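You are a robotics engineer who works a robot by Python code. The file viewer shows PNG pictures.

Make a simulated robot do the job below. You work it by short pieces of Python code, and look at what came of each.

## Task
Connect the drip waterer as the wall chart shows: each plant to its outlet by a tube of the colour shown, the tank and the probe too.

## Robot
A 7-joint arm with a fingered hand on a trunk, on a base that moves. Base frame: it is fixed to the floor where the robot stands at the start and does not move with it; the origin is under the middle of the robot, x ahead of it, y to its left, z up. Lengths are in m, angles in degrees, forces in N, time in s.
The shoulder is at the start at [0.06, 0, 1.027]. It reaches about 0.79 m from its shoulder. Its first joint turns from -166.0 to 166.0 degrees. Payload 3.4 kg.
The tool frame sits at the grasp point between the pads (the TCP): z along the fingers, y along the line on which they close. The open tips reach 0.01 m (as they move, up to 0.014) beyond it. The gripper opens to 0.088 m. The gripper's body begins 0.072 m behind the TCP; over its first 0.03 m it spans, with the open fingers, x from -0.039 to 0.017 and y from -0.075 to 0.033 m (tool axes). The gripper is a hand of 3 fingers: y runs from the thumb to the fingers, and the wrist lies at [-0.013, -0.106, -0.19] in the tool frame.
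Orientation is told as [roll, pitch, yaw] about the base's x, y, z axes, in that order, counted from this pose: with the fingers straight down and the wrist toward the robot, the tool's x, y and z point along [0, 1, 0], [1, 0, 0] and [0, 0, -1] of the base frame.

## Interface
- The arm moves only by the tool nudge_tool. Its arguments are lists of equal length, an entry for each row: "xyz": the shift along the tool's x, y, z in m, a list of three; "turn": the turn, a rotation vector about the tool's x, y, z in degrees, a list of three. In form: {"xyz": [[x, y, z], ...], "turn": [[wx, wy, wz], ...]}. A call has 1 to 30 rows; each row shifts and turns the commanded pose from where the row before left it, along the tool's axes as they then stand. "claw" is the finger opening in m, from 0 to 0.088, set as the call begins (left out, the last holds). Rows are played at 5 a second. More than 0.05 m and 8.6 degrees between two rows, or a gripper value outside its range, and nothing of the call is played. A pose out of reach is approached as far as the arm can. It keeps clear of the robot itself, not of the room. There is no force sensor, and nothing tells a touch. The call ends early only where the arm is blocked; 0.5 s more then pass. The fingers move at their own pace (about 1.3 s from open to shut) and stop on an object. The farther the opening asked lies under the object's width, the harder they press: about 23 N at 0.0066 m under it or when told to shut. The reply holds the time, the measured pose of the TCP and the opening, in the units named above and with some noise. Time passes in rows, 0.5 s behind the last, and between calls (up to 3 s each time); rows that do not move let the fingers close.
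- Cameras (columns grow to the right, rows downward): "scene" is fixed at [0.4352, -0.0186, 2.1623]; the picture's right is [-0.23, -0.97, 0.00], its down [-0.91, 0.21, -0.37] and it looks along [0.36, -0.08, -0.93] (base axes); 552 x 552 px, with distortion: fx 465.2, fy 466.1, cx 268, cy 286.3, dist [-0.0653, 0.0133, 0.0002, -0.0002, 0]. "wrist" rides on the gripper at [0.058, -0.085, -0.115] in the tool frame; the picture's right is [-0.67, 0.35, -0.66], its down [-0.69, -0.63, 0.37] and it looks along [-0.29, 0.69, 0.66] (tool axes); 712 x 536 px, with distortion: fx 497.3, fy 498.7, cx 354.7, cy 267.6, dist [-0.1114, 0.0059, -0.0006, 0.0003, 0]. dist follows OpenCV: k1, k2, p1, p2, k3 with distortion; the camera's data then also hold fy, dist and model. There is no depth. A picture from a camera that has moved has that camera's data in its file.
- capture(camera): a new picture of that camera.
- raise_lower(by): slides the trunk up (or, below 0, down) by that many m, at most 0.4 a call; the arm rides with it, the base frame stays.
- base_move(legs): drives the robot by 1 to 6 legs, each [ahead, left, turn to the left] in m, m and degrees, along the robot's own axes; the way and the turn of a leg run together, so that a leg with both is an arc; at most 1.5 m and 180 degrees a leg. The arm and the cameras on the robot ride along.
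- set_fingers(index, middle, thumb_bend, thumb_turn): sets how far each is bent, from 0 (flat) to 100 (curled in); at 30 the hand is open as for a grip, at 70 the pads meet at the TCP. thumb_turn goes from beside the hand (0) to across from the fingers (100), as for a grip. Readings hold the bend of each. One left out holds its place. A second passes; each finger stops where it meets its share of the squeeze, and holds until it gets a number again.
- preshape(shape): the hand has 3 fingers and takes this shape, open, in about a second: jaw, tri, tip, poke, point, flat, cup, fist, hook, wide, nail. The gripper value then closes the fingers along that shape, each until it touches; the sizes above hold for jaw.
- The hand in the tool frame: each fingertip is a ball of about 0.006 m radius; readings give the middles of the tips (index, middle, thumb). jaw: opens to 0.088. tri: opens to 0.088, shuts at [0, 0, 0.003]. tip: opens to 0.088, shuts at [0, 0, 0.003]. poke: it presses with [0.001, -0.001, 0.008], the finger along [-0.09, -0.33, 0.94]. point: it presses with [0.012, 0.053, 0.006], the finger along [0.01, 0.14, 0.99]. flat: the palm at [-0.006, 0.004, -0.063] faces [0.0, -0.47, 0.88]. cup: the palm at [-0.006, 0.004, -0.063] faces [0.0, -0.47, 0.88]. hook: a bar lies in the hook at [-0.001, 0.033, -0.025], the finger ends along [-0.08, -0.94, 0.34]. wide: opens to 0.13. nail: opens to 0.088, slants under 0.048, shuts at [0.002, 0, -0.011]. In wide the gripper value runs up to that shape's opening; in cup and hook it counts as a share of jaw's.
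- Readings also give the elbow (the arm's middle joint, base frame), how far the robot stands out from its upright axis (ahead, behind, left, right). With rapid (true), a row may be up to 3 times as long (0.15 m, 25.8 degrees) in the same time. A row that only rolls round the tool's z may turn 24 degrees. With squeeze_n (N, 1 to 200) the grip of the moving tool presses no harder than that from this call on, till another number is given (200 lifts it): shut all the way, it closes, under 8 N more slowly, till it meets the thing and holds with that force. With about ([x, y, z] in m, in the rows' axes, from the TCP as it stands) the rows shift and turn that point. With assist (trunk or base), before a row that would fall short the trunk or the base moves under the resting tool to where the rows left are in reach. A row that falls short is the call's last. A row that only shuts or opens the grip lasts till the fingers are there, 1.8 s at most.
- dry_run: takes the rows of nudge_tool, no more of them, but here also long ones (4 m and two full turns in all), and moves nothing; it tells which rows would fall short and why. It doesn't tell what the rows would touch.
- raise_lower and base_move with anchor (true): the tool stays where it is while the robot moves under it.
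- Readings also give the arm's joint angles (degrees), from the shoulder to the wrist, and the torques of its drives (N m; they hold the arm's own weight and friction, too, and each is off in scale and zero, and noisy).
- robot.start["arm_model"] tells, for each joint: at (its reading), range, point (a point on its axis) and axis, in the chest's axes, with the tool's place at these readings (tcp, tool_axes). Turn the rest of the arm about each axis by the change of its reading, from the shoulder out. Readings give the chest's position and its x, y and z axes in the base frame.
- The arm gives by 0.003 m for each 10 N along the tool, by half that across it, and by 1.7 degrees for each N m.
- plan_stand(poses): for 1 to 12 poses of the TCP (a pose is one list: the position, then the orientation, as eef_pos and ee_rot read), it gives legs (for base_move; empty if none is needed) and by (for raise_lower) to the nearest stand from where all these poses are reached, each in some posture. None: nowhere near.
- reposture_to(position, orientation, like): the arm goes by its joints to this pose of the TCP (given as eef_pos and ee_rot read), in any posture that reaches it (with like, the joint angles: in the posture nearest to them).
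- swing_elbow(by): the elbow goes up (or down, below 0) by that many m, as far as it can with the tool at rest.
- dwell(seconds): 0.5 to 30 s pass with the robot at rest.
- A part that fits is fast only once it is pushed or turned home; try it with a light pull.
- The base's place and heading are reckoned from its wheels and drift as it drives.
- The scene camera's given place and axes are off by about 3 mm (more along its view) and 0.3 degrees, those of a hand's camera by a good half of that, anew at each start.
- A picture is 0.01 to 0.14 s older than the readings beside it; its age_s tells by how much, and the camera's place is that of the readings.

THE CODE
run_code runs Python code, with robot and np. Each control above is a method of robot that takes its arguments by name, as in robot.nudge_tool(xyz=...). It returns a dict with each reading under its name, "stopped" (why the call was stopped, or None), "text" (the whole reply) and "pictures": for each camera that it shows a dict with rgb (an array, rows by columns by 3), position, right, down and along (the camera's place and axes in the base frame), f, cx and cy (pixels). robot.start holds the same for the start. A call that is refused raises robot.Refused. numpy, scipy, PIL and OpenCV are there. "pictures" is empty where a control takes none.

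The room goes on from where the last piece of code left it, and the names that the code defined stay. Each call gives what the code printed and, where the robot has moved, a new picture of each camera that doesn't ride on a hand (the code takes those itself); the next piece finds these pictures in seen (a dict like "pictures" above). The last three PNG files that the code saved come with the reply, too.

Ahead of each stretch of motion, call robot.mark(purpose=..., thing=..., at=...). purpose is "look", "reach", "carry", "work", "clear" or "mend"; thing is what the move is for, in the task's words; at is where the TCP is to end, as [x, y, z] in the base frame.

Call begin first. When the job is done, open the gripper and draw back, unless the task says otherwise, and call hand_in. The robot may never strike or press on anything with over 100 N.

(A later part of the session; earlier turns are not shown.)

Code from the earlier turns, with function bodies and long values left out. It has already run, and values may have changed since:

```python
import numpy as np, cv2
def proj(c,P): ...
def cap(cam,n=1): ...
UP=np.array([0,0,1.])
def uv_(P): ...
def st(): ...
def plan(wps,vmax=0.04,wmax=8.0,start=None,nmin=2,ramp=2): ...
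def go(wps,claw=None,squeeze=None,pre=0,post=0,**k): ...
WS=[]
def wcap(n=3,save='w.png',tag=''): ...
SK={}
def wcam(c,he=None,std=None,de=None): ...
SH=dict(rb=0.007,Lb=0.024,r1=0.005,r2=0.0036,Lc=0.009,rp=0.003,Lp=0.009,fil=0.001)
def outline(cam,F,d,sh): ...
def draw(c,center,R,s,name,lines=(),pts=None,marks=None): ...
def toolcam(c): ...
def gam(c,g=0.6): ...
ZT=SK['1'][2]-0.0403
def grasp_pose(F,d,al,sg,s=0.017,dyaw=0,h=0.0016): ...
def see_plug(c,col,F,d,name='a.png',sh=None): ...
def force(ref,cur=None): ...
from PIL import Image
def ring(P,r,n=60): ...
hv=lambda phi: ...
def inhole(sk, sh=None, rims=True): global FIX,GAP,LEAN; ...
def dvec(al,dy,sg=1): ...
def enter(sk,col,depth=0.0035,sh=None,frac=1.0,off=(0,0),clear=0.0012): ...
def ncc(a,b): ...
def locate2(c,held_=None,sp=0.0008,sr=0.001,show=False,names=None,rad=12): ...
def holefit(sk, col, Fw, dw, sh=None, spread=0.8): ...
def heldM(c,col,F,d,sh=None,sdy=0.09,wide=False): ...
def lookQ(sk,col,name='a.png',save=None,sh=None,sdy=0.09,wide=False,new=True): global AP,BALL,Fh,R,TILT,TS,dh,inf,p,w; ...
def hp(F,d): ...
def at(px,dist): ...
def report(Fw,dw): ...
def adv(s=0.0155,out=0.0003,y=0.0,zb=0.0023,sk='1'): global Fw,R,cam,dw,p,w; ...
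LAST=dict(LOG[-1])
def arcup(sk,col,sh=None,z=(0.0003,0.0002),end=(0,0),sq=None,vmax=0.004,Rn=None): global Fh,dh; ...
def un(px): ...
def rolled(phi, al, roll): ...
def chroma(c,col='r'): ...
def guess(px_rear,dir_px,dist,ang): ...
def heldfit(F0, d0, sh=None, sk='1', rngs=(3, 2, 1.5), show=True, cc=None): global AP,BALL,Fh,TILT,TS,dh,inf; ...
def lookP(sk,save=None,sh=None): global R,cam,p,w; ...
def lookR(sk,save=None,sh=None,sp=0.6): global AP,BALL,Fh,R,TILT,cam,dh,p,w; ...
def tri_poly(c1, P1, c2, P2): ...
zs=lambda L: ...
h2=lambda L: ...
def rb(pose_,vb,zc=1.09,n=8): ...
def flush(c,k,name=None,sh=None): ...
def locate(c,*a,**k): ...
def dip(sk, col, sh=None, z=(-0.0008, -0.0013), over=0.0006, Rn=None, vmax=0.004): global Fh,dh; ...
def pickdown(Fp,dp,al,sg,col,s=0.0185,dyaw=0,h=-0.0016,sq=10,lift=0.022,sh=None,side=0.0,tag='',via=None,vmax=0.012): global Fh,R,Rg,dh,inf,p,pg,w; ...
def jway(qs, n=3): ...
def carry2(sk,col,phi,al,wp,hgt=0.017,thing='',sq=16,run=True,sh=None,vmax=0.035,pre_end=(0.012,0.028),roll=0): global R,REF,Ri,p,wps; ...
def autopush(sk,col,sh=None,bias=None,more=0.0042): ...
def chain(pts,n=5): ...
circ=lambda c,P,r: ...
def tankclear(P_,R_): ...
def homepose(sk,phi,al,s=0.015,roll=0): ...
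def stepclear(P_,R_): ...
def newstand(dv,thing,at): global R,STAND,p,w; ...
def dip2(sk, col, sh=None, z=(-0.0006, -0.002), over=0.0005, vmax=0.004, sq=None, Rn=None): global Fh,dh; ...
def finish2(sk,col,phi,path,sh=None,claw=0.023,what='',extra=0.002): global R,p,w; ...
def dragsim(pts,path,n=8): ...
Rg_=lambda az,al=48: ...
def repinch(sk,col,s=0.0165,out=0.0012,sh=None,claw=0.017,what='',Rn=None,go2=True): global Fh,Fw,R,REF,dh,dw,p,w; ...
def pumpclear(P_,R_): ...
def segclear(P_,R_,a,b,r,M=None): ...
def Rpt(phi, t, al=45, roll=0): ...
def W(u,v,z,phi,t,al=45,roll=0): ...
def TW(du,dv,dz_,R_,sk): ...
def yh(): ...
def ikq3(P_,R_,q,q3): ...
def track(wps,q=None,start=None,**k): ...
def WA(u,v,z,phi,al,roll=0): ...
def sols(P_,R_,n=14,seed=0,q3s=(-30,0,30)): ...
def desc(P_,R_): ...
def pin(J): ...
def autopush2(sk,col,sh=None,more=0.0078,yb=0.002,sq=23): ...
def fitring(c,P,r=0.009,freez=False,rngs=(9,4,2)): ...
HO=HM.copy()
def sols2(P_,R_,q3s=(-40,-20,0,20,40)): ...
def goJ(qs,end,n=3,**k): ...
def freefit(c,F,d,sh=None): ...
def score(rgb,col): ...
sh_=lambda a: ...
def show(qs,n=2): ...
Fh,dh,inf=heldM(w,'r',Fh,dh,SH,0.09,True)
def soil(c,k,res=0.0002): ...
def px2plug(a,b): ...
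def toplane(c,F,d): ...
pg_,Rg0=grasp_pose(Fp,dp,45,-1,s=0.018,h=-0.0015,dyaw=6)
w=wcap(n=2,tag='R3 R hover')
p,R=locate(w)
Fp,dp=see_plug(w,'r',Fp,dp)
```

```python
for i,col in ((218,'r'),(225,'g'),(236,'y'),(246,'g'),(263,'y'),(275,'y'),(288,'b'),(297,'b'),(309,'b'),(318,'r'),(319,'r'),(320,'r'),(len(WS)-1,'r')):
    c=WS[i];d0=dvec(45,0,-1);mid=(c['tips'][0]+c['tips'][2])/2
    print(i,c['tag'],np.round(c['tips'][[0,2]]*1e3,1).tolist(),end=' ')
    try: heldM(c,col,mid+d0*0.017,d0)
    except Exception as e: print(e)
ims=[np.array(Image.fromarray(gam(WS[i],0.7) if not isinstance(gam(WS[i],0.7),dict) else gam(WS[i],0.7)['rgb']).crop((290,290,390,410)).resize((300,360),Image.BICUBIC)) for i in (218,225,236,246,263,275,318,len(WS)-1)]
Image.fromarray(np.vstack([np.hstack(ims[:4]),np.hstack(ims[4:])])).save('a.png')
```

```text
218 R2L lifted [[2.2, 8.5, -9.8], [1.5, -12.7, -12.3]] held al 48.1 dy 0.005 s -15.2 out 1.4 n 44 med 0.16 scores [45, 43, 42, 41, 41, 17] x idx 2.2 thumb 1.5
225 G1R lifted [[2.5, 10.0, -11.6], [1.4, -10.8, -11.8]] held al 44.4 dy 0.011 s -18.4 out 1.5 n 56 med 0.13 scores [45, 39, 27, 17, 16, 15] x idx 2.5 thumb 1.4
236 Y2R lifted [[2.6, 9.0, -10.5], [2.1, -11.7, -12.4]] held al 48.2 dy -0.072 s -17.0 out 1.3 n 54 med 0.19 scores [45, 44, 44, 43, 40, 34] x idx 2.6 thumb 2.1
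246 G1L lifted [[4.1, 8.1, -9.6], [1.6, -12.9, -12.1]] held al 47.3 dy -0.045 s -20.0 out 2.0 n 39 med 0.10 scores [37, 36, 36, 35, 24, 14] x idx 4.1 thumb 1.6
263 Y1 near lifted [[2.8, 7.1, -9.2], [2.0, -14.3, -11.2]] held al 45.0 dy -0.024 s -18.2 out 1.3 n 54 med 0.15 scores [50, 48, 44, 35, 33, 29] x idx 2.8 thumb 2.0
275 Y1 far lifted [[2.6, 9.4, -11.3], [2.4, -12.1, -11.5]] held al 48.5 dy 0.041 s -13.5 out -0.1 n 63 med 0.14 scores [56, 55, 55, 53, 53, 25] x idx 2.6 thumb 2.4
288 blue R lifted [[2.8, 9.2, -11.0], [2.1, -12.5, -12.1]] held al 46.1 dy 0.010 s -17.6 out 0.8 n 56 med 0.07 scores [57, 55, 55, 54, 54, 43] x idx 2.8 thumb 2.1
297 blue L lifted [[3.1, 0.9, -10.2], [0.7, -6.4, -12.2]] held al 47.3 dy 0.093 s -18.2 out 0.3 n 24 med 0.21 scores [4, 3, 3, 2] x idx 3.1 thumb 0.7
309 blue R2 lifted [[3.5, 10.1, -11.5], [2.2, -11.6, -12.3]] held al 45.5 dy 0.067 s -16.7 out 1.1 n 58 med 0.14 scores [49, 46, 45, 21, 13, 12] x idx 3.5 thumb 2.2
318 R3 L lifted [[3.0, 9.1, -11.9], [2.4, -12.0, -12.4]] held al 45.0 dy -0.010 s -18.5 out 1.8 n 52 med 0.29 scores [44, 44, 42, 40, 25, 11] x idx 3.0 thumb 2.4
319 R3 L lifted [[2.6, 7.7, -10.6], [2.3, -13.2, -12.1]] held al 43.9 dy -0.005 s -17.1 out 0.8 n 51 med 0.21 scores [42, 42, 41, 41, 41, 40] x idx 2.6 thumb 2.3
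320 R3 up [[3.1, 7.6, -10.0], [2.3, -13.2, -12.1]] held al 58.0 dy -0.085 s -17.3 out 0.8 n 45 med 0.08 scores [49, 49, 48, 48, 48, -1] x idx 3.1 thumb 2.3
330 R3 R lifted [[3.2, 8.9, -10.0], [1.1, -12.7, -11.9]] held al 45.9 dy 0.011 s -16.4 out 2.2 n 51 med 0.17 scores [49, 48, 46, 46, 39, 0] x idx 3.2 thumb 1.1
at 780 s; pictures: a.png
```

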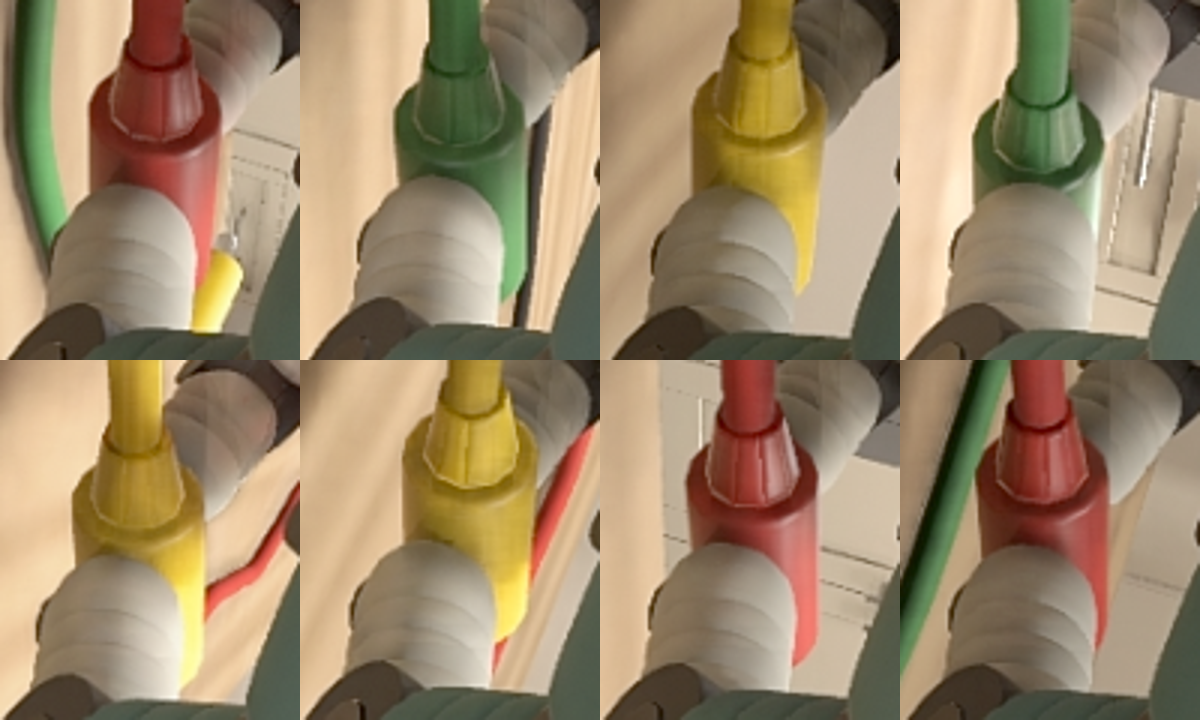

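```python
w0=w;w=wcap(n=3,tag='R3 R lifted',save=None);Fh,dh,inf=heldM(w,'r',Fh,dh)
a=np.array(Image.fromarray(w0['rgb']).crop((290,290,390,410)).resize((500,600),Image.BICUBIC));b=np.array(Image.fromarray(w['rgb']).crop((290,290,390,410)).resize((500,600),Image.BICUBIC))
Image.fromarray(np.hstack([a,b,np.clip(128+3*(a.astype(int)-b),0,255).astype(np.uint8)])).save('a.png')
wp=[W(0.70,-0.535,0.935,-22,0.15),W(0.745,-0.47,0.965,-3,0.5),W(0.80,-0.395,0.975,18,0.85),WA(0.86,-0.355,0.968,28,50)]
Ri=rolled(28,50,0);G=Fh+dh*inf['s'];pe=SK['6']+UP*(0.015-inf['s'])-Ri@G
wps=wp+[(pe,Ri)]
T_=track(wps,start=(p,R));print(T_[::2].round().astype(int))
x_,t_,poses=plan(wps,start=(p,R))
for P_,R_ in poses[::2]: print(desc(P_,R_),'dH %.3f'%np.linalg.norm(P_-SK['H']))
print(np.linalg.norm(p-SK['H']))
```

```text
held al 45.8 dy 0.002 s -16.5 out 2.2 n 41 med 0.16 scores [52, 50, 48, 48, 47, 45] x idx 3.2 thumb 1.1
[[  11   60    6   61  153 -109  -80    0]
 [   7   49    6   72  150  -99  -74    0]
 [   3   39    8   83  146  -87  -68    0]
 [  -1   32    9   93  140  -76  -60    0]
 [  -5   26    9  101  133  -63  -51    0]
 [  -8   21    8  110  123  -50  -40    0]
 [ -13   22    5  113  104  -39  -21    0]
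 [ -15   31    3  103   88  -30  -10    0]
 [ -14   41    4   91   93  -31  -16    0]]
pos [ 0.685 -0.555  0.912] phi -29 roll -0 plugdown 3 cam [ 0.823 -0.534  0.951] tank 0.466 pump 0.047 dH 0.337
pos [ 0.701 -0.534  0.936] phi -22 roll -0 plugdown 15 cam [ 0.826 -0.493  0.997] tank 0.435 pump 0.081 dH 0.323
pos [ 0.719 -0.508  0.951] phi -14 roll -1 plugdown 28 cam [ 0.821 -0.449  1.035] tank 0.412 pump 0.118 dH 0.310
pos [ 0.737 -0.481  0.962] phi -6 roll -1 plugdown 41 cam [ 0.81  -0.406  1.062] tank 0.390 pump 0.138 dH 0.300
pos [ 0.756 -0.453  0.969] phi 2 roll -1 plugdown 53 cam [ 0.795 -0.37   1.081] tank 0.372 pump 0.124 dH 0.294
pos [ 0.775 -0.425  0.974] phi 10 roll -1 plugdown 66 cam [ 0.776 -0.342  1.093] tank 0.357 pump 0.107 dH 0.293
pos [ 0.804 -0.392  0.975] phi 19 roll -0 plugdown 78 cam [ 0.768 -0.315  1.093] tank 0.336 pump 0.082 dH 0.292
pos [ 0.865 -0.353  0.967] phi 28 roll 0 plugdown 86 cam [ 0.804 -0.29   1.083] tank 0.303 pump 0.042 dH 0.285
pos [ 0.906 -0.344  0.952] phi 28 roll 0 plugdown 86 cam [ 0.844 -0.281  1.067] tank 0.278 pump 0.026 dH 0.275
0.34083442189998026
at 780 s; pictures: a.png
```

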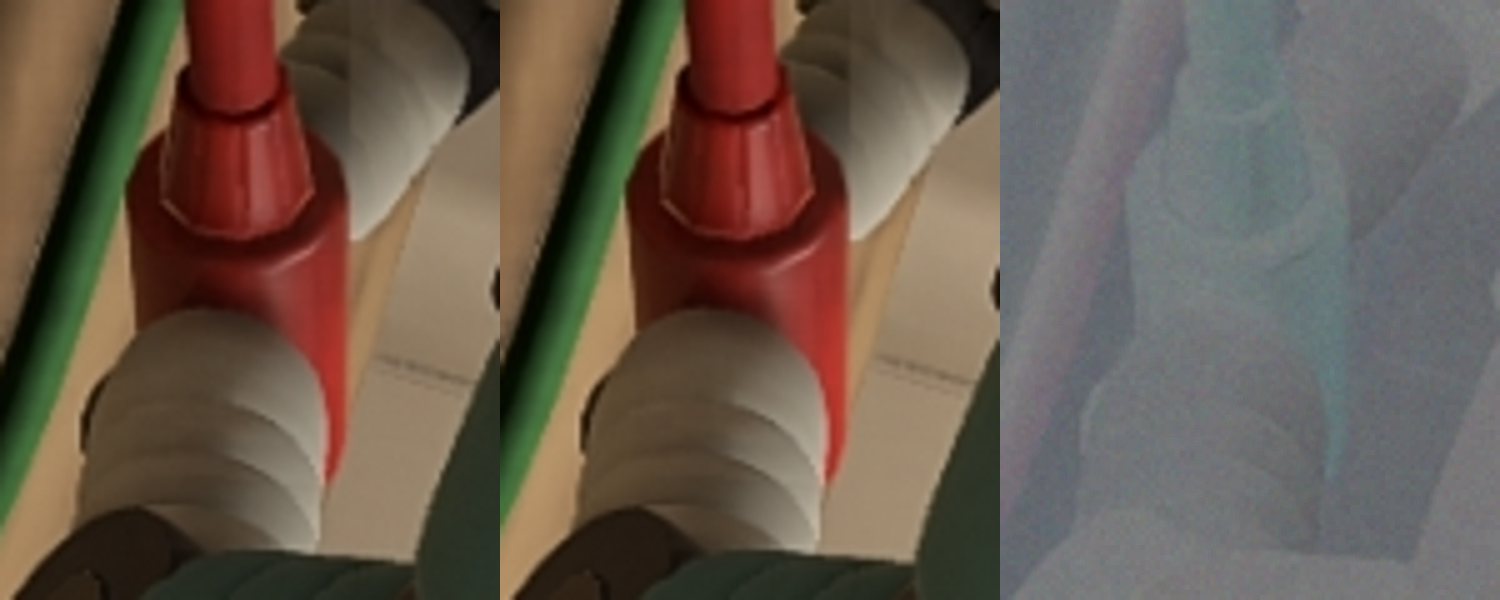

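```python
robot.mark(purpose='carry',thing='red tube from H to outlet 6',at=list(map(float,pe)))
wps=[W(0.70,-0.535,0.935,-22,0.15),W(0.745,-0.47,0.965,-3,0.5),W(0.80,-0.395,0.975,18,0.85),WA(0.835,-0.37,0.972,25,50)]
go(wps,start=(p,R),vmax=0.035,claw=0.0,squeeze=13);st()
w=wcap(n=2,tag='R3 R up');Fh,dh,inf=heldM(w,'r',Fh,dh,wide=True);p,R=locate2(w,(Fh,dh,SH),show=True)
tc=toolcam(w);draw(gam(w,0.7),proj(tc,Fh-dh*0.009),60,5,'a.png',outline(tc,Fh,dh,SH))
```

```text
t 784.7 uvz [ 0.8372 -0.3674  0.9631] rpy [40.1, 0.2, -55.4] gap 0.0065 q [-14.9, 25.9, 2.6, 111.4, 87.0, -32.0, -4.7] elb [ 0.4484 -0.3975  1.3046]
   tips [[0.003, 0.0076, -0.0101], [-0.0067, -0.0019, -0.0497], [0.0011, -0.0127, -0.0119]] bend [74.0, 100.0, 50.0, 100.0] tq [1.67, -10.25, -0.39, -4.59, -0.22, -0.2, -0.04]
held al 41.4 dy -0.056 s -16.0 out 3.0 n 42 med 0.09 scores [43, 42, 41, 40, 40, 39, 37, 25, 13] x idx 3.0 thumb 1.1
de [-0.6  -0.69 -0.05 -0.31 -0.01  0.5 ] sd [0.23 0.22 0.29] ['6', '7'] {'5': (34, 0.06), '6': (46, 0.06), '7': (48, 0.09), '8': (12, 0.09)} {'El': [0.5, -0.4], 'Fl': [0.0, -0.1], 'Fs1': [0.6, 0.3]}
at 785 s; pictures: scene, w.png, a.png
```

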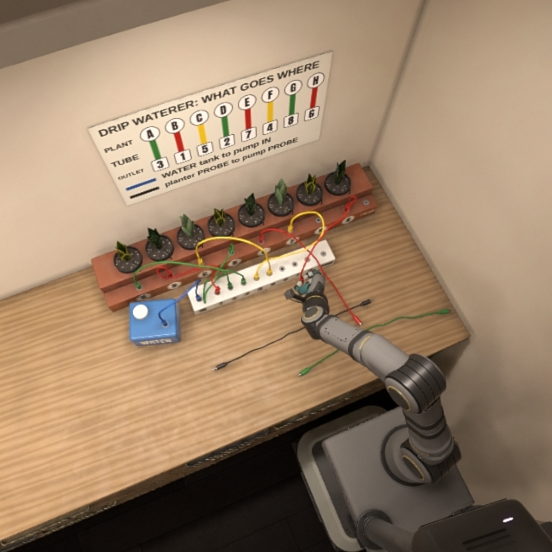

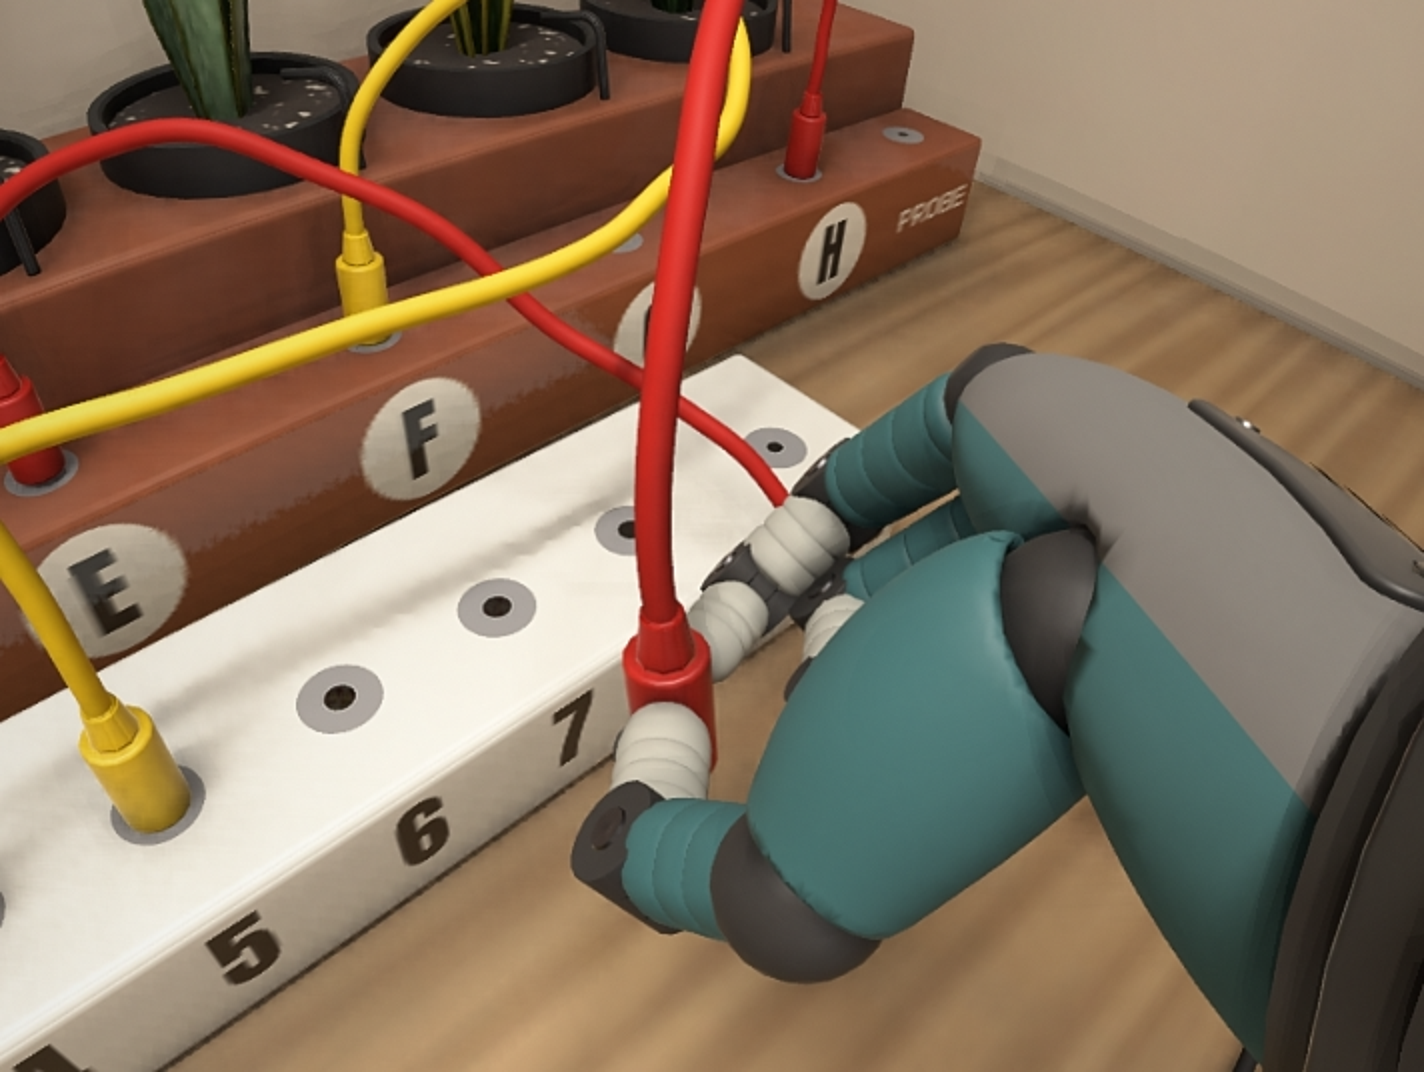

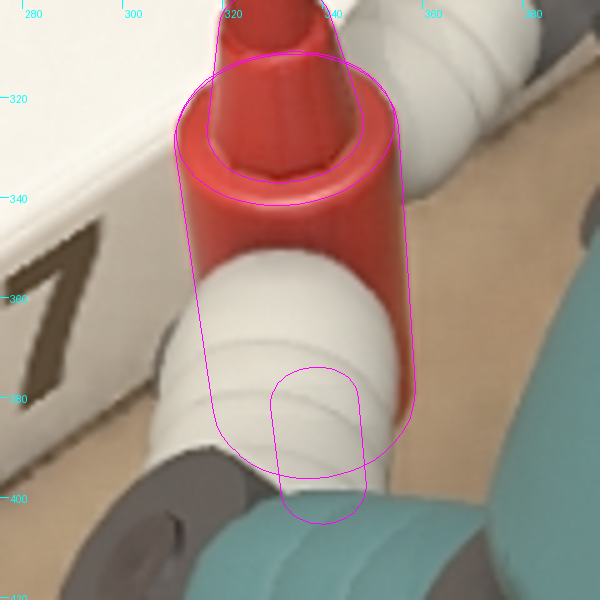

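```python
Ri=rolled(28,41,-2);tipT=Fh+dh*SH['Lp']
wps=[TW(-0.02,-0.006,0.014,Ri,'6'),TW(-0.001,0,0.005,Ri,'6')]
go(wps,start=(p,R),vmax=0.035,claw=0.0,squeeze=12);st()
lookQ('6','r',save='w.png',wide=True);REF=dict(LAST)
if np.abs(TS[:2]).max()<0.005 and np.abs(TILT).max()<9 and inf['n']>30 and inf['e']<0.0045:
    robot.mark(purpose='work',thing='red tube into outlet 6',at=list(map(float,p-UP*0.014)))
    enter('6','r',depth=0.005,clear=0.002);st()
```

```text
t 786.1 uvz [ 0.9112 -0.3428  0.94  ] rpy [48.7, 1.9, -52.4] gap 0.0065 q [-14.1, 40.9, 1.8, 95.5, 71.5, -27.8, 11.7] elb [ 0.5013 -0.3902  1.2599]
   tips [[0.003, 0.0076, -0.0101], [-0.0067, -0.0019, -0.0497], [0.0011, -0.0127, -0.0119]] bend [74.0, 100.0, 50.0, 100.0] tq [1.57, -11.48, -0.67, -4.43, -0.25, -0.28, -0.06]
held al 44.6 dy -0.065 s -15.8 out 3.3 n 36 med 0.10 scores [43, 38, 38, 37, 37, 35, 35, 34, 33] x idx 3.0 thumb 1.1
   sd [0.2 0.2 0.3] tip-sock [1.4 1.9 3.3] ball [1.4 1.5 6.1] tilt [0.3 6.6] axis at pinch [ 1.3 -1.  27.9] t 786.1
force [-1.7 -0.6  0.1]
held al 43.3 dy -0.113 s -14.8 out 4.9 n 46 med 0.17 scores [51, 49, 49, 48, 47, 11] x idx 2.7 thumb 1.1
   sd [0.2 0.2 0.3] tip-sock [-0.7  0.7 -1.1] ball [-0.6  0.6  1.7] tilt [-2.1  1.7] axis at pinch [ 0.1 -0.  22.7] t 787.6
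   in hole: gap 7.3 lean [ 1.7 -1.5] fix [-0.7  0.7] {'n': 51, 'med': 0.17, 'dl': np.float64(-0.12)}
t 787.6 uvz [ 0.9085 -0.3439  0.9333] rpy [45.7, -3.9, -52.3] gap 0.0078 q [-16.7, 42.4, 0.7, 94.8, 73.1, -32.6, 6.8] elb [ 0.5003 -0.3829  1.2537]
   tips [[0.0027, 0.0079, -0.0114], [-0.0074, -0.0019, -0.0488], [0.0011, -0.0127, -0.0119]] bend [74.0, 100.0, 50.0, 100.0] tq [1.66, -11.15, -0.97, -3.5, -0.26, -0.36, -0.05]
at 788 s; pictures: scene, w.png, a.png
```

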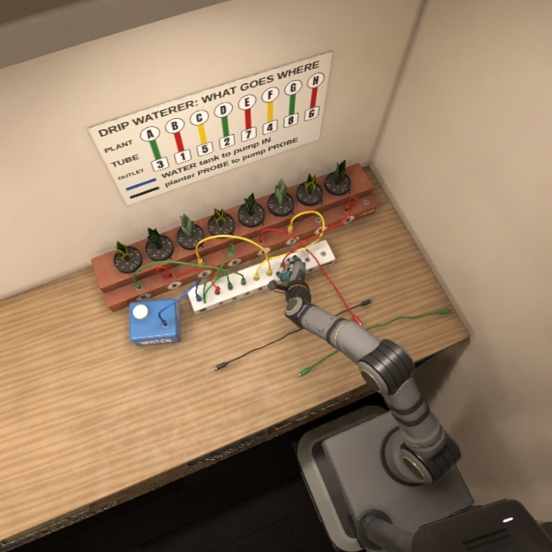

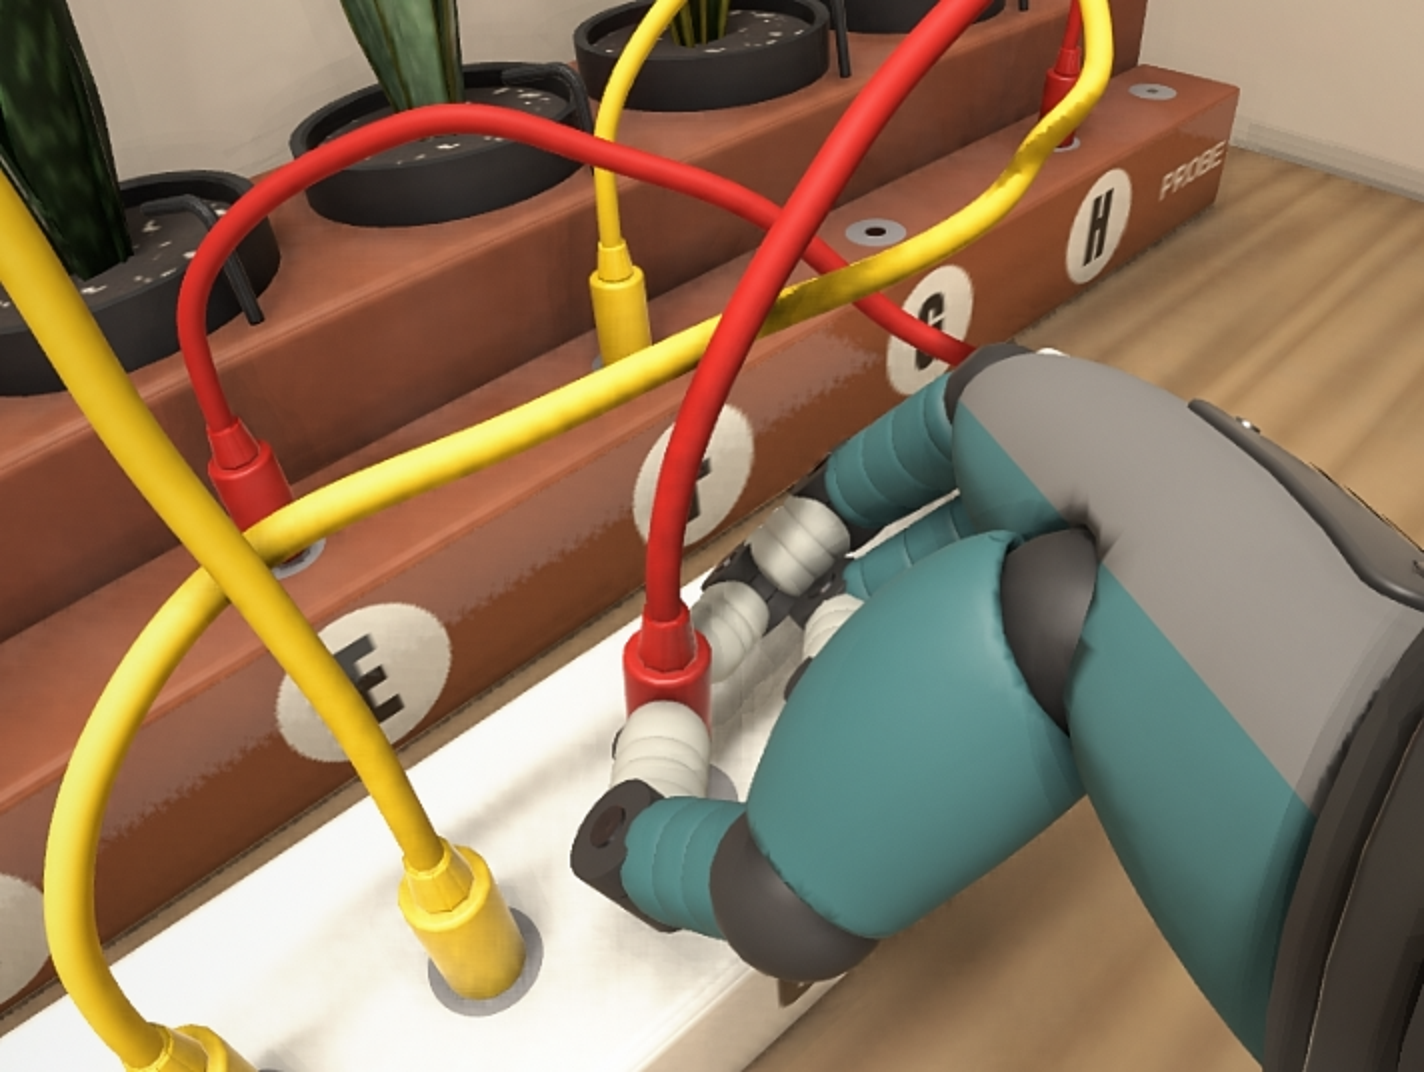

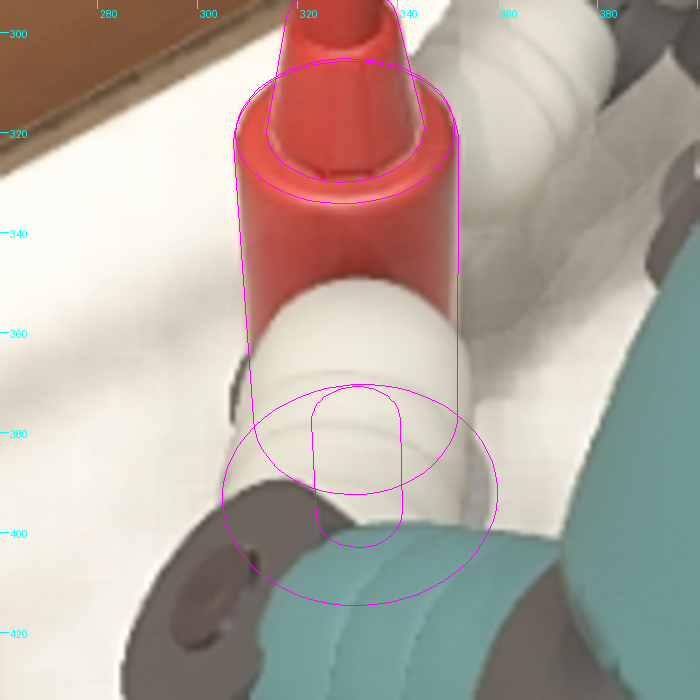

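```python
lat=yh()*0.0011+hv(28)*0.0008
go([(p+lat*0.9-UP*0.0005,R),(p+lat-UP*0.0045,R)],start=(p,R),vmax=0.004,claw=0.0,squeeze=9,post=0);print('force',force(REF));st();lookQ('6','r',save='w.png');inhole('6')
import dis
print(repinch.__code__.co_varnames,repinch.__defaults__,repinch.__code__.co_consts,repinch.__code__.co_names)
```

```text
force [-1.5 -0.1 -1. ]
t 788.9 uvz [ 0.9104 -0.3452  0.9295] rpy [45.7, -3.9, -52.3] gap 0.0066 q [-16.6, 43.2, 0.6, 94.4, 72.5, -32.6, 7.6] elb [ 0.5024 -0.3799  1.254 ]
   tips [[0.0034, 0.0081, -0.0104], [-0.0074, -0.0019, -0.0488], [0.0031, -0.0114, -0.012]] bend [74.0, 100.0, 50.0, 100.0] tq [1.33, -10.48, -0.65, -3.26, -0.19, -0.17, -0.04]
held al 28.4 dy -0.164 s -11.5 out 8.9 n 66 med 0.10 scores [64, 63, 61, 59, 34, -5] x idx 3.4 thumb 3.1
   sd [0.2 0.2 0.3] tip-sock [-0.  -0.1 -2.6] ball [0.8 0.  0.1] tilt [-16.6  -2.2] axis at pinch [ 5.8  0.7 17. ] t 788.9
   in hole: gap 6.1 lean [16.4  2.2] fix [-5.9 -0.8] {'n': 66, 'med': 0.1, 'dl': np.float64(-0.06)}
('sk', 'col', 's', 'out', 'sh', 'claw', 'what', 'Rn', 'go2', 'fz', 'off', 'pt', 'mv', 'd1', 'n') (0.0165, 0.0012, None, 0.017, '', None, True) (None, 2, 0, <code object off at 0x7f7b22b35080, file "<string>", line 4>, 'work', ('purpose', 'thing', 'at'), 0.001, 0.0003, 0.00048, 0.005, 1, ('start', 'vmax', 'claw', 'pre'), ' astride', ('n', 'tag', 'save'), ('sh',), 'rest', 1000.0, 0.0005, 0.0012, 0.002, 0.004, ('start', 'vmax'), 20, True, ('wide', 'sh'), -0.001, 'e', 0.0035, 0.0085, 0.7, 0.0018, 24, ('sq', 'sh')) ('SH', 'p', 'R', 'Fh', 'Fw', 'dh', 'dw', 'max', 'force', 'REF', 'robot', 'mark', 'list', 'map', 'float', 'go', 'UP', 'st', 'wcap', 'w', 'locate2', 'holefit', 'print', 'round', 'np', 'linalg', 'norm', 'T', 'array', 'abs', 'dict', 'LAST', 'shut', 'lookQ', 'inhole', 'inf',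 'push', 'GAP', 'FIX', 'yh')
at 789 s; pictures: scene, w.png, a.png
```

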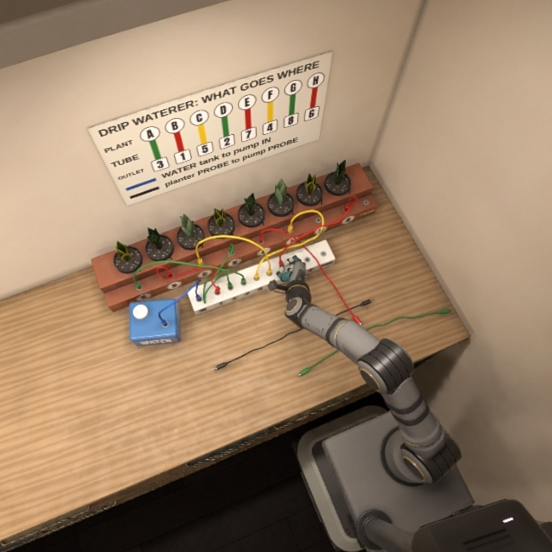

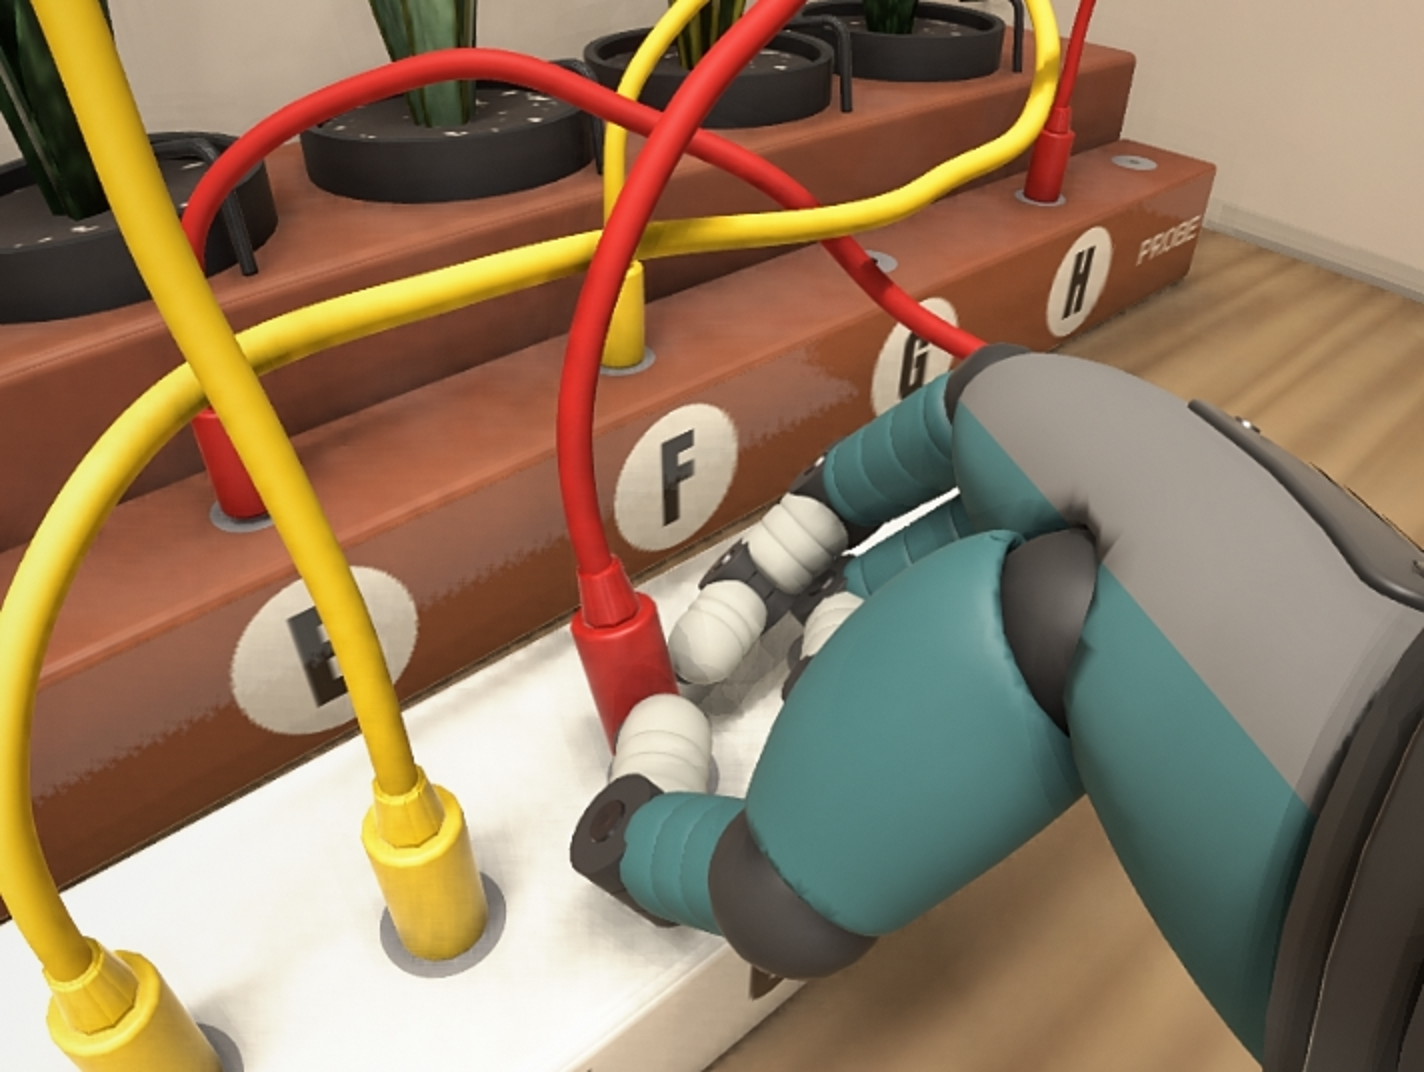

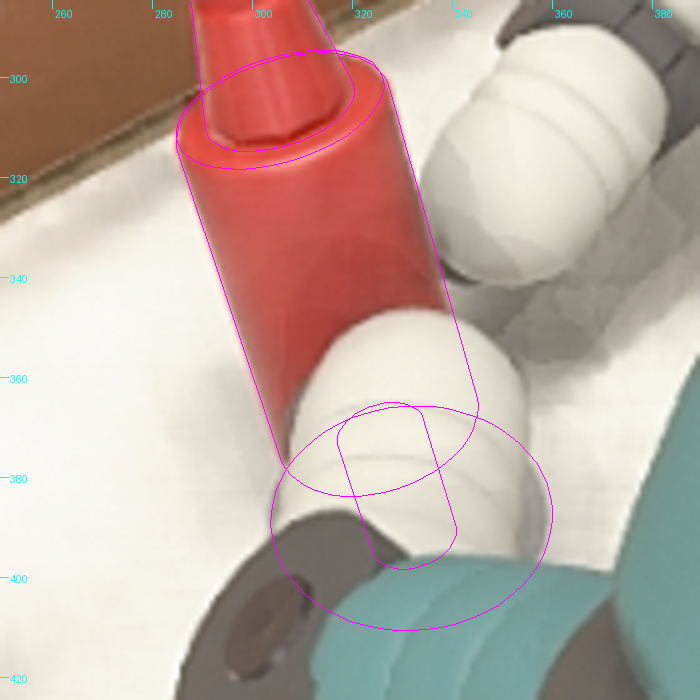

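```python
r=robot.dry_run(xyz=[[0,0,0]],turn=[[0,0,0]]);print(r['text'][:600]);print({k:r[k] for k in r if k in ('clock','finger_gap','fingertips')})
c=cap('wrist',2);Image.fromarray(c['rgb']).resize((1424,1072),Image.BICUBIC).save('w.png')
```

```text
every row is in reach
fingertips at the last pose, as now bent (base frame): [[0.956, -0.195, 0.938], [0.921, -0.207, 0.958], [0.943, -0.181, 0.939]]
{}
at 789 s; pictures: scene, w.png
```

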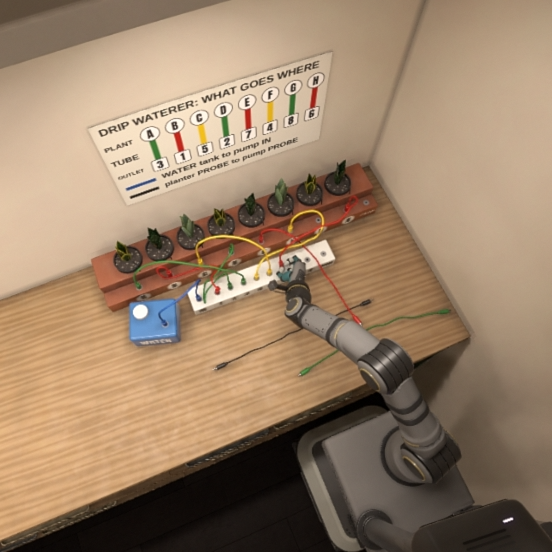

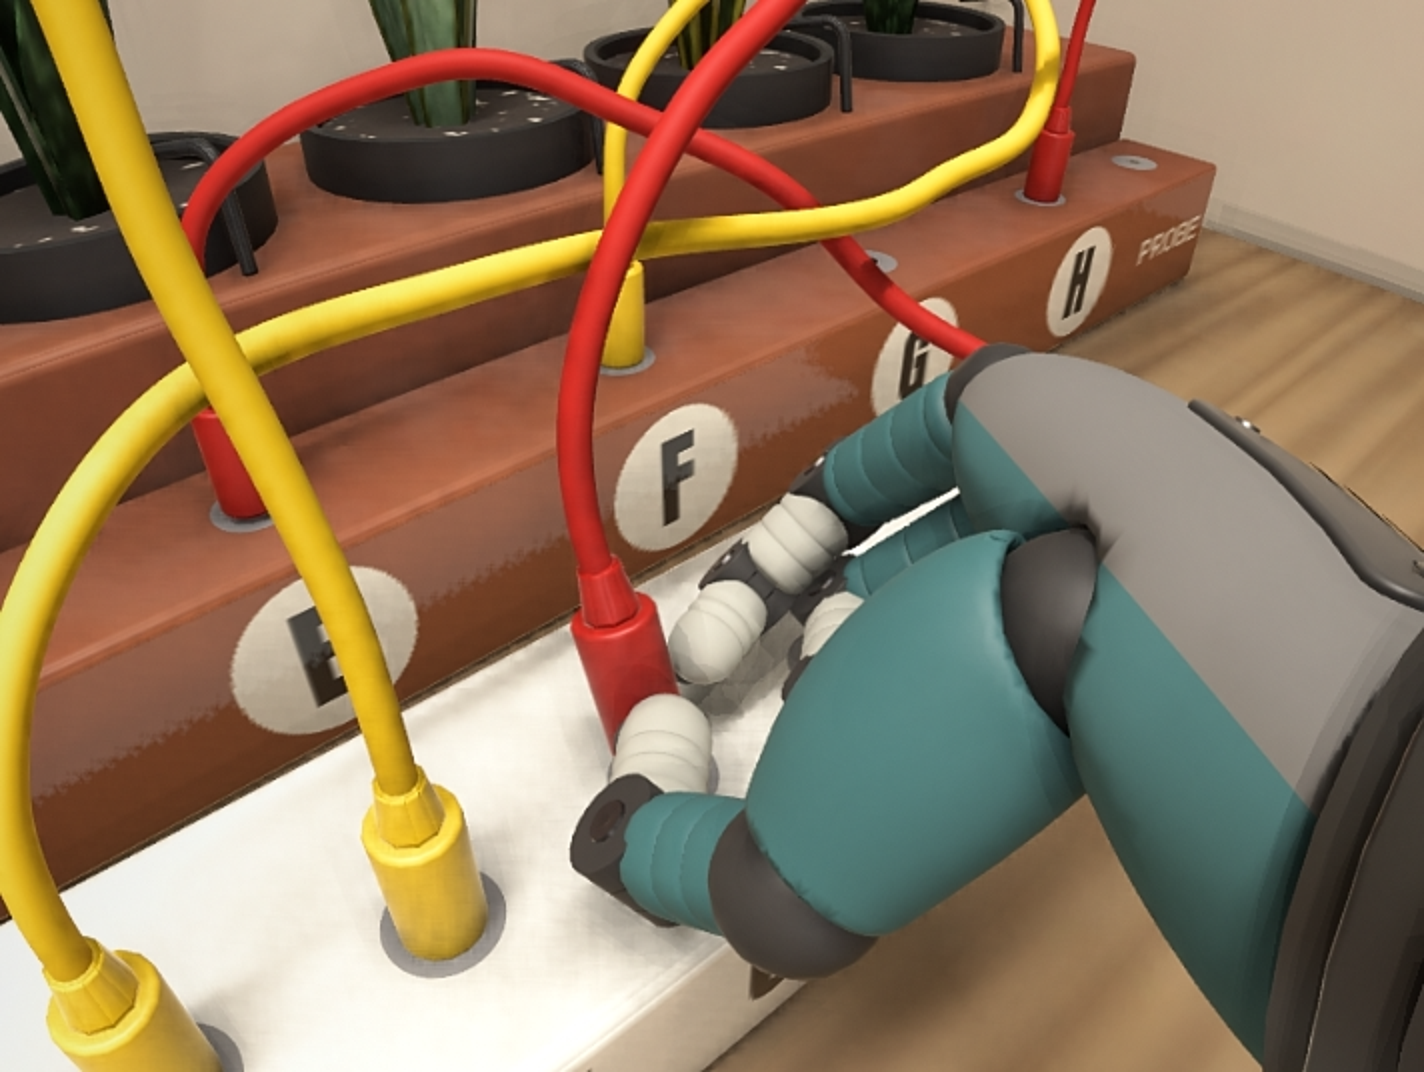

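```python
for t_ in w['tips'][[0,2]]:
    v_=t_-Fh;s_=v_@dh;n_=v_-dh*s_;print('s %.1f dist %.1f'%(s_*1e3,np.linalg.norm(n_)*1e3),'h,y',np.round([(R@n_)@hv(28)*1e3,(R@n_)@yh()*1e3],1))
print({k:v for k,v in c.items() if k not in ('rgb',) and np.size(v)<4})
d_=c['rgb'].astype(int)-w['rgb'];print(np.abs(d_[280:400,280:380]).mean(),np.abs(d_).mean())
# finger gap and tip distance in earlier pictures
for c_ in WS[-75:]:
    if 'tips' in c_ and ('astride' in c_.get('tag','') or 'clear' in c_.get('tag','')): print(c_['tag'],np.round(c_['tips'][[0,2]]*1e3,1).tolist())
```

```text
s -12.8 dist 12.3 h,y [-8.3  9. ]
s -10.1 dist 14.1 h,y [ -9.  -10.3]
{'position': array([ 0.8651, -0.1383,  1.0442]), 'right': array([-0.5282, -0.8491,  0.0017]), 'down': array([-0.5248,  0.3249, -0.7868]), 'along': array([ 0.6676, -0.4165, -0.6171]), 'f': 497.3, 'cx': 354.7, 'cy': 267.6, 'fy': 498.7, 'model': 'radial', 'age_s': 0.047}
4.2869166666666665 3.2400296620828444
A clear [[2.1, 17.6, -10.9], [2.3, -17.1, -11.7]]
5 astride [[2.4, 13.4, -10.4], [2.0, -16.3, -10.5]]
5 clear [[0.9, 18.7, -10.2], [0.6, -18.5, -10.8]]
C astride [[2.5, 15.0, -10.9], [1.4, -16.6, -10.9]]
C clear [[2.1, 17.1, -10.0], [2.6, -18.6, -11.6]]
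IN clear [[2.8, 16.2, -10.3], [1.4, -17.6, -10.4]]
IN clear2 [[2.8, 16.2, -10.3], [1.4, -17.6, -10.4]]
T clear [[1.6, 18.5, -10.9], [1.5, -19.3, -10.4]]
H clear [[2.1, 17.7, -10.5], [1.8, -19.2, -10.4]]
at 789 s; pictures: none, as the robot has not moved
```

```python
Fw,dw=p+R@Fh,R@dh
robot.mark(purpose='mend',thing='red plug slipped in the pinch at outlet 6',at=list(map(float,p)))
go([(p+hv(28)*0.002-yh()*0.001+UP*0.001,R)],start=(p,R),vmax=0.004,claw=0.0098,post=1);st()
def astr(sk,col,sh=None,save='w.png'):
    global w,p,R,Fw,dw,Fh,dh
    sh=sh or SH;w=wcap(n=2,tag=sk+' astride',save=save);p,R=locate2(w,(R.T@(Fw-p),R.T@dw,sh));Fw,dw=holefit(sk,col,Fw,dw,sh,1.2);Fh,dh=R.T@(Fw-p),R.T@dw
    for t_ in w['tips'][[0,2]]:
        v_=t_-Fh;s_=v_@dh;n_=v_-dh*s_;print('  s %.1f dist %.1f'%(s_*1e3,np.linalg.norm(n_)*1e3),'h,y',np.round([(R@n_)@np.cross(UP,yh())*1e3,(R@n_)@yh()*1e3],1))
    tc=toolcam(w);draw(gam(w,0.7),proj(tc,Fh-dh*0.006),70,5,'a.png',list(outline(tc,Fh,dh,sh))+[proj(wcam(w,de=w['de']),ring(SK[sk],0.009))])
astr('6','r')
```

```text
t 789.9 uvz [ 0.9112 -0.3429  0.9304] rpy [45.7, -3.9, -52.3] gap 0.0091 q [-16.8, 43.4, 0.7, 93.8, 73.2, -32.7, 6.8] elb [ 0.5034 -0.3788  1.2543]
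   tips [[0.0033, 0.0075, -0.0102], [-0.0074, -0.0019, -0.0488], [0.0025, -0.0121, -0.0122]] bend [74.0, 100.0, 50.0, 100.0] tq [0.83, -11.79, -0.43, -4.34, -0.3, -0.33, 0.0]
al 18.5 dy -0.34 s -11.6 out 9.5 y 3.0 gap 4.0 lean [28.3 -3. ] 58 0.17
  s -14.9 dist 9.8 h,y [-8.5  4. ]
  s -8.2 dist 17.7 h,y [ -7.7 -13.7]
at 790 s; pictures: scene, w.png, a.png
```

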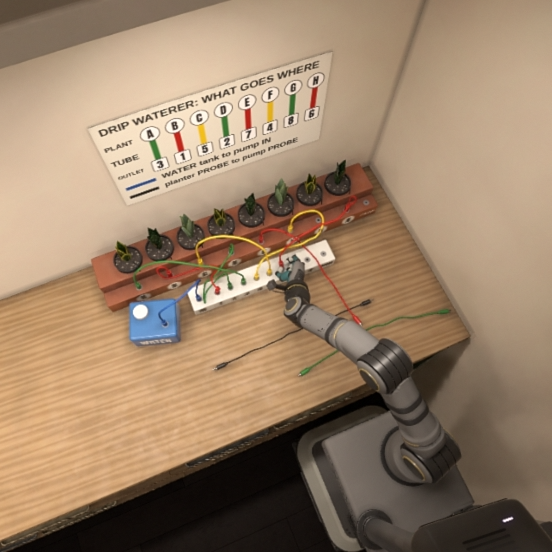

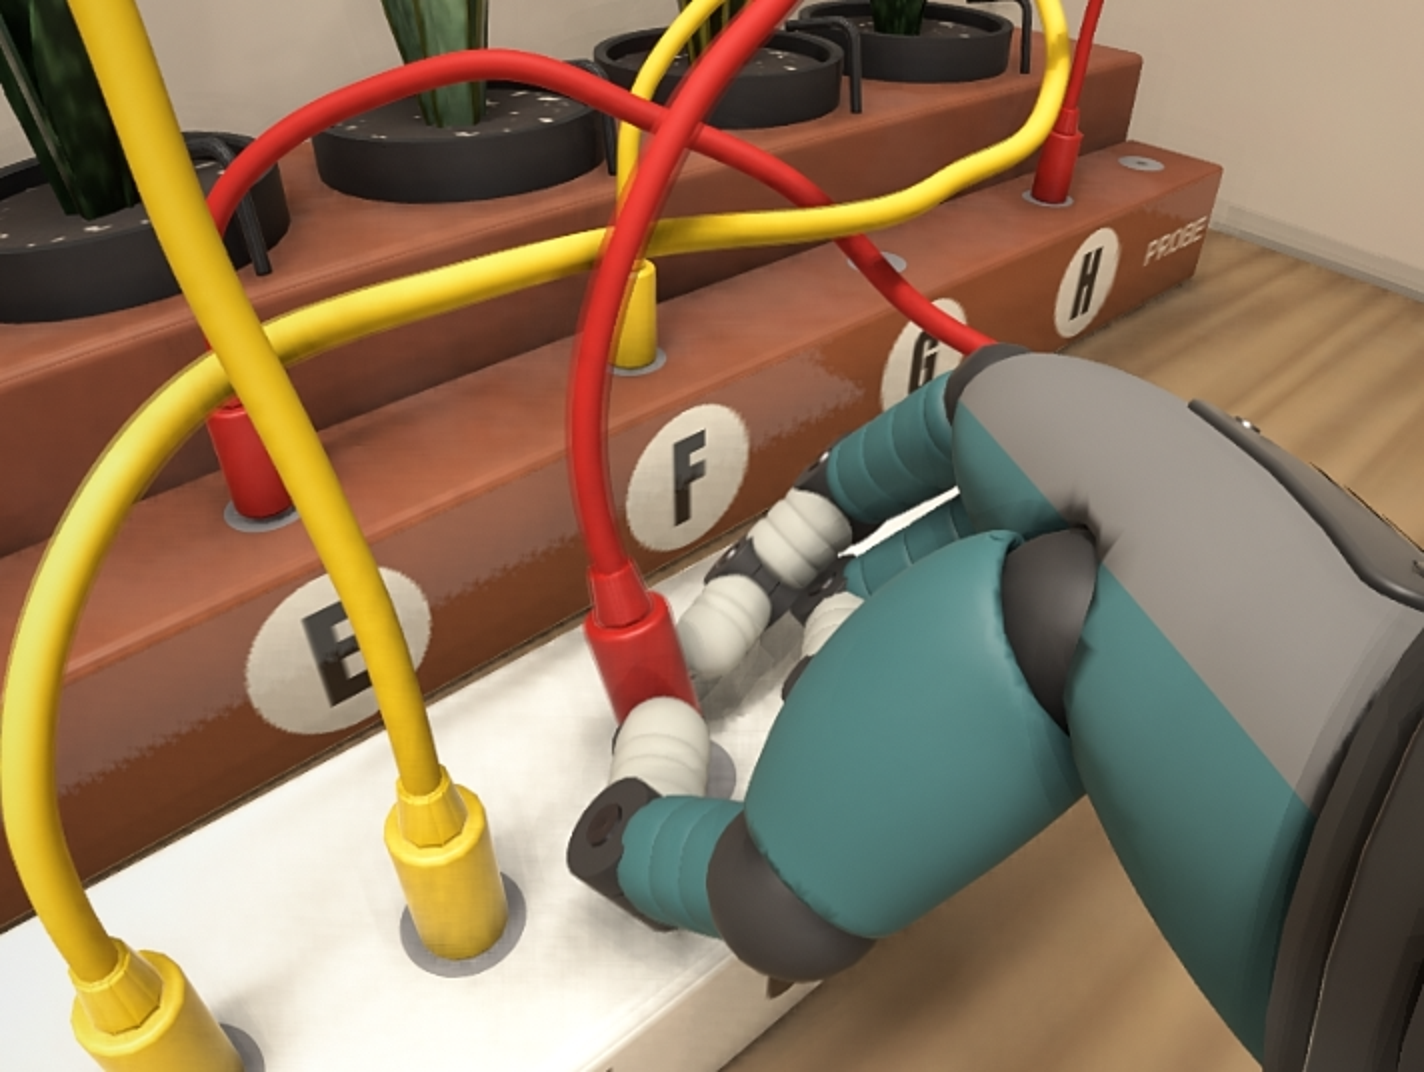

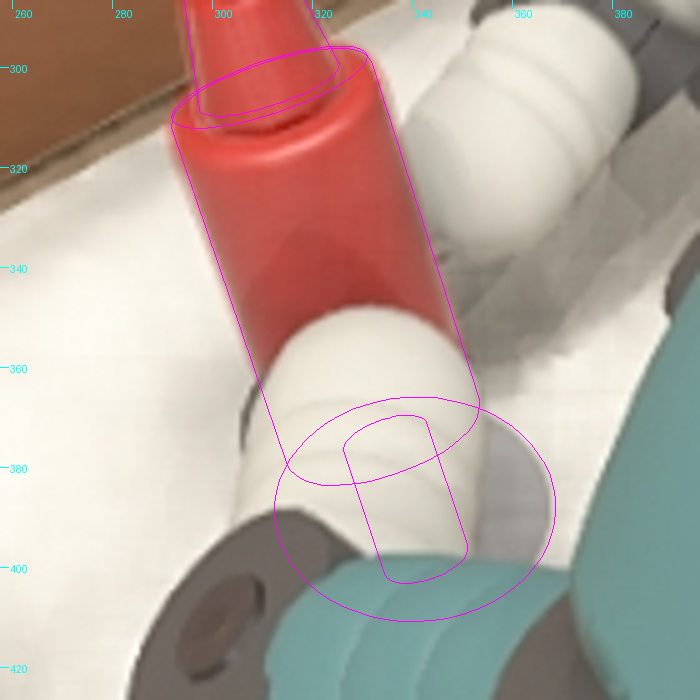

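```python
c1=cap('wrist',1);c2=cap('wrist',1)
ims=[np.array(Image.fromarray(x['rgb']).crop((260,250,410,430)).resize((600,720),Image.BICUBIC)) for x in (c1,c2)]
Image.fromarray(np.hstack(ims)).save('b.png');print(c1['age_s'],c2['age_s'])
r=robot.dry_run(xyz=[[0,0,0]],turn=[[0,0,0]]);print(r['text'])
```

```text
0.026 0.026
every row is in reach
fingertips at the last pose, as now bent (base frame): [[0.958, -0.195, 0.94], [0.922, -0.205, 0.959], [0.943, -0.178, 0.94]]
at 790 s; pictures: scene, b.png
```

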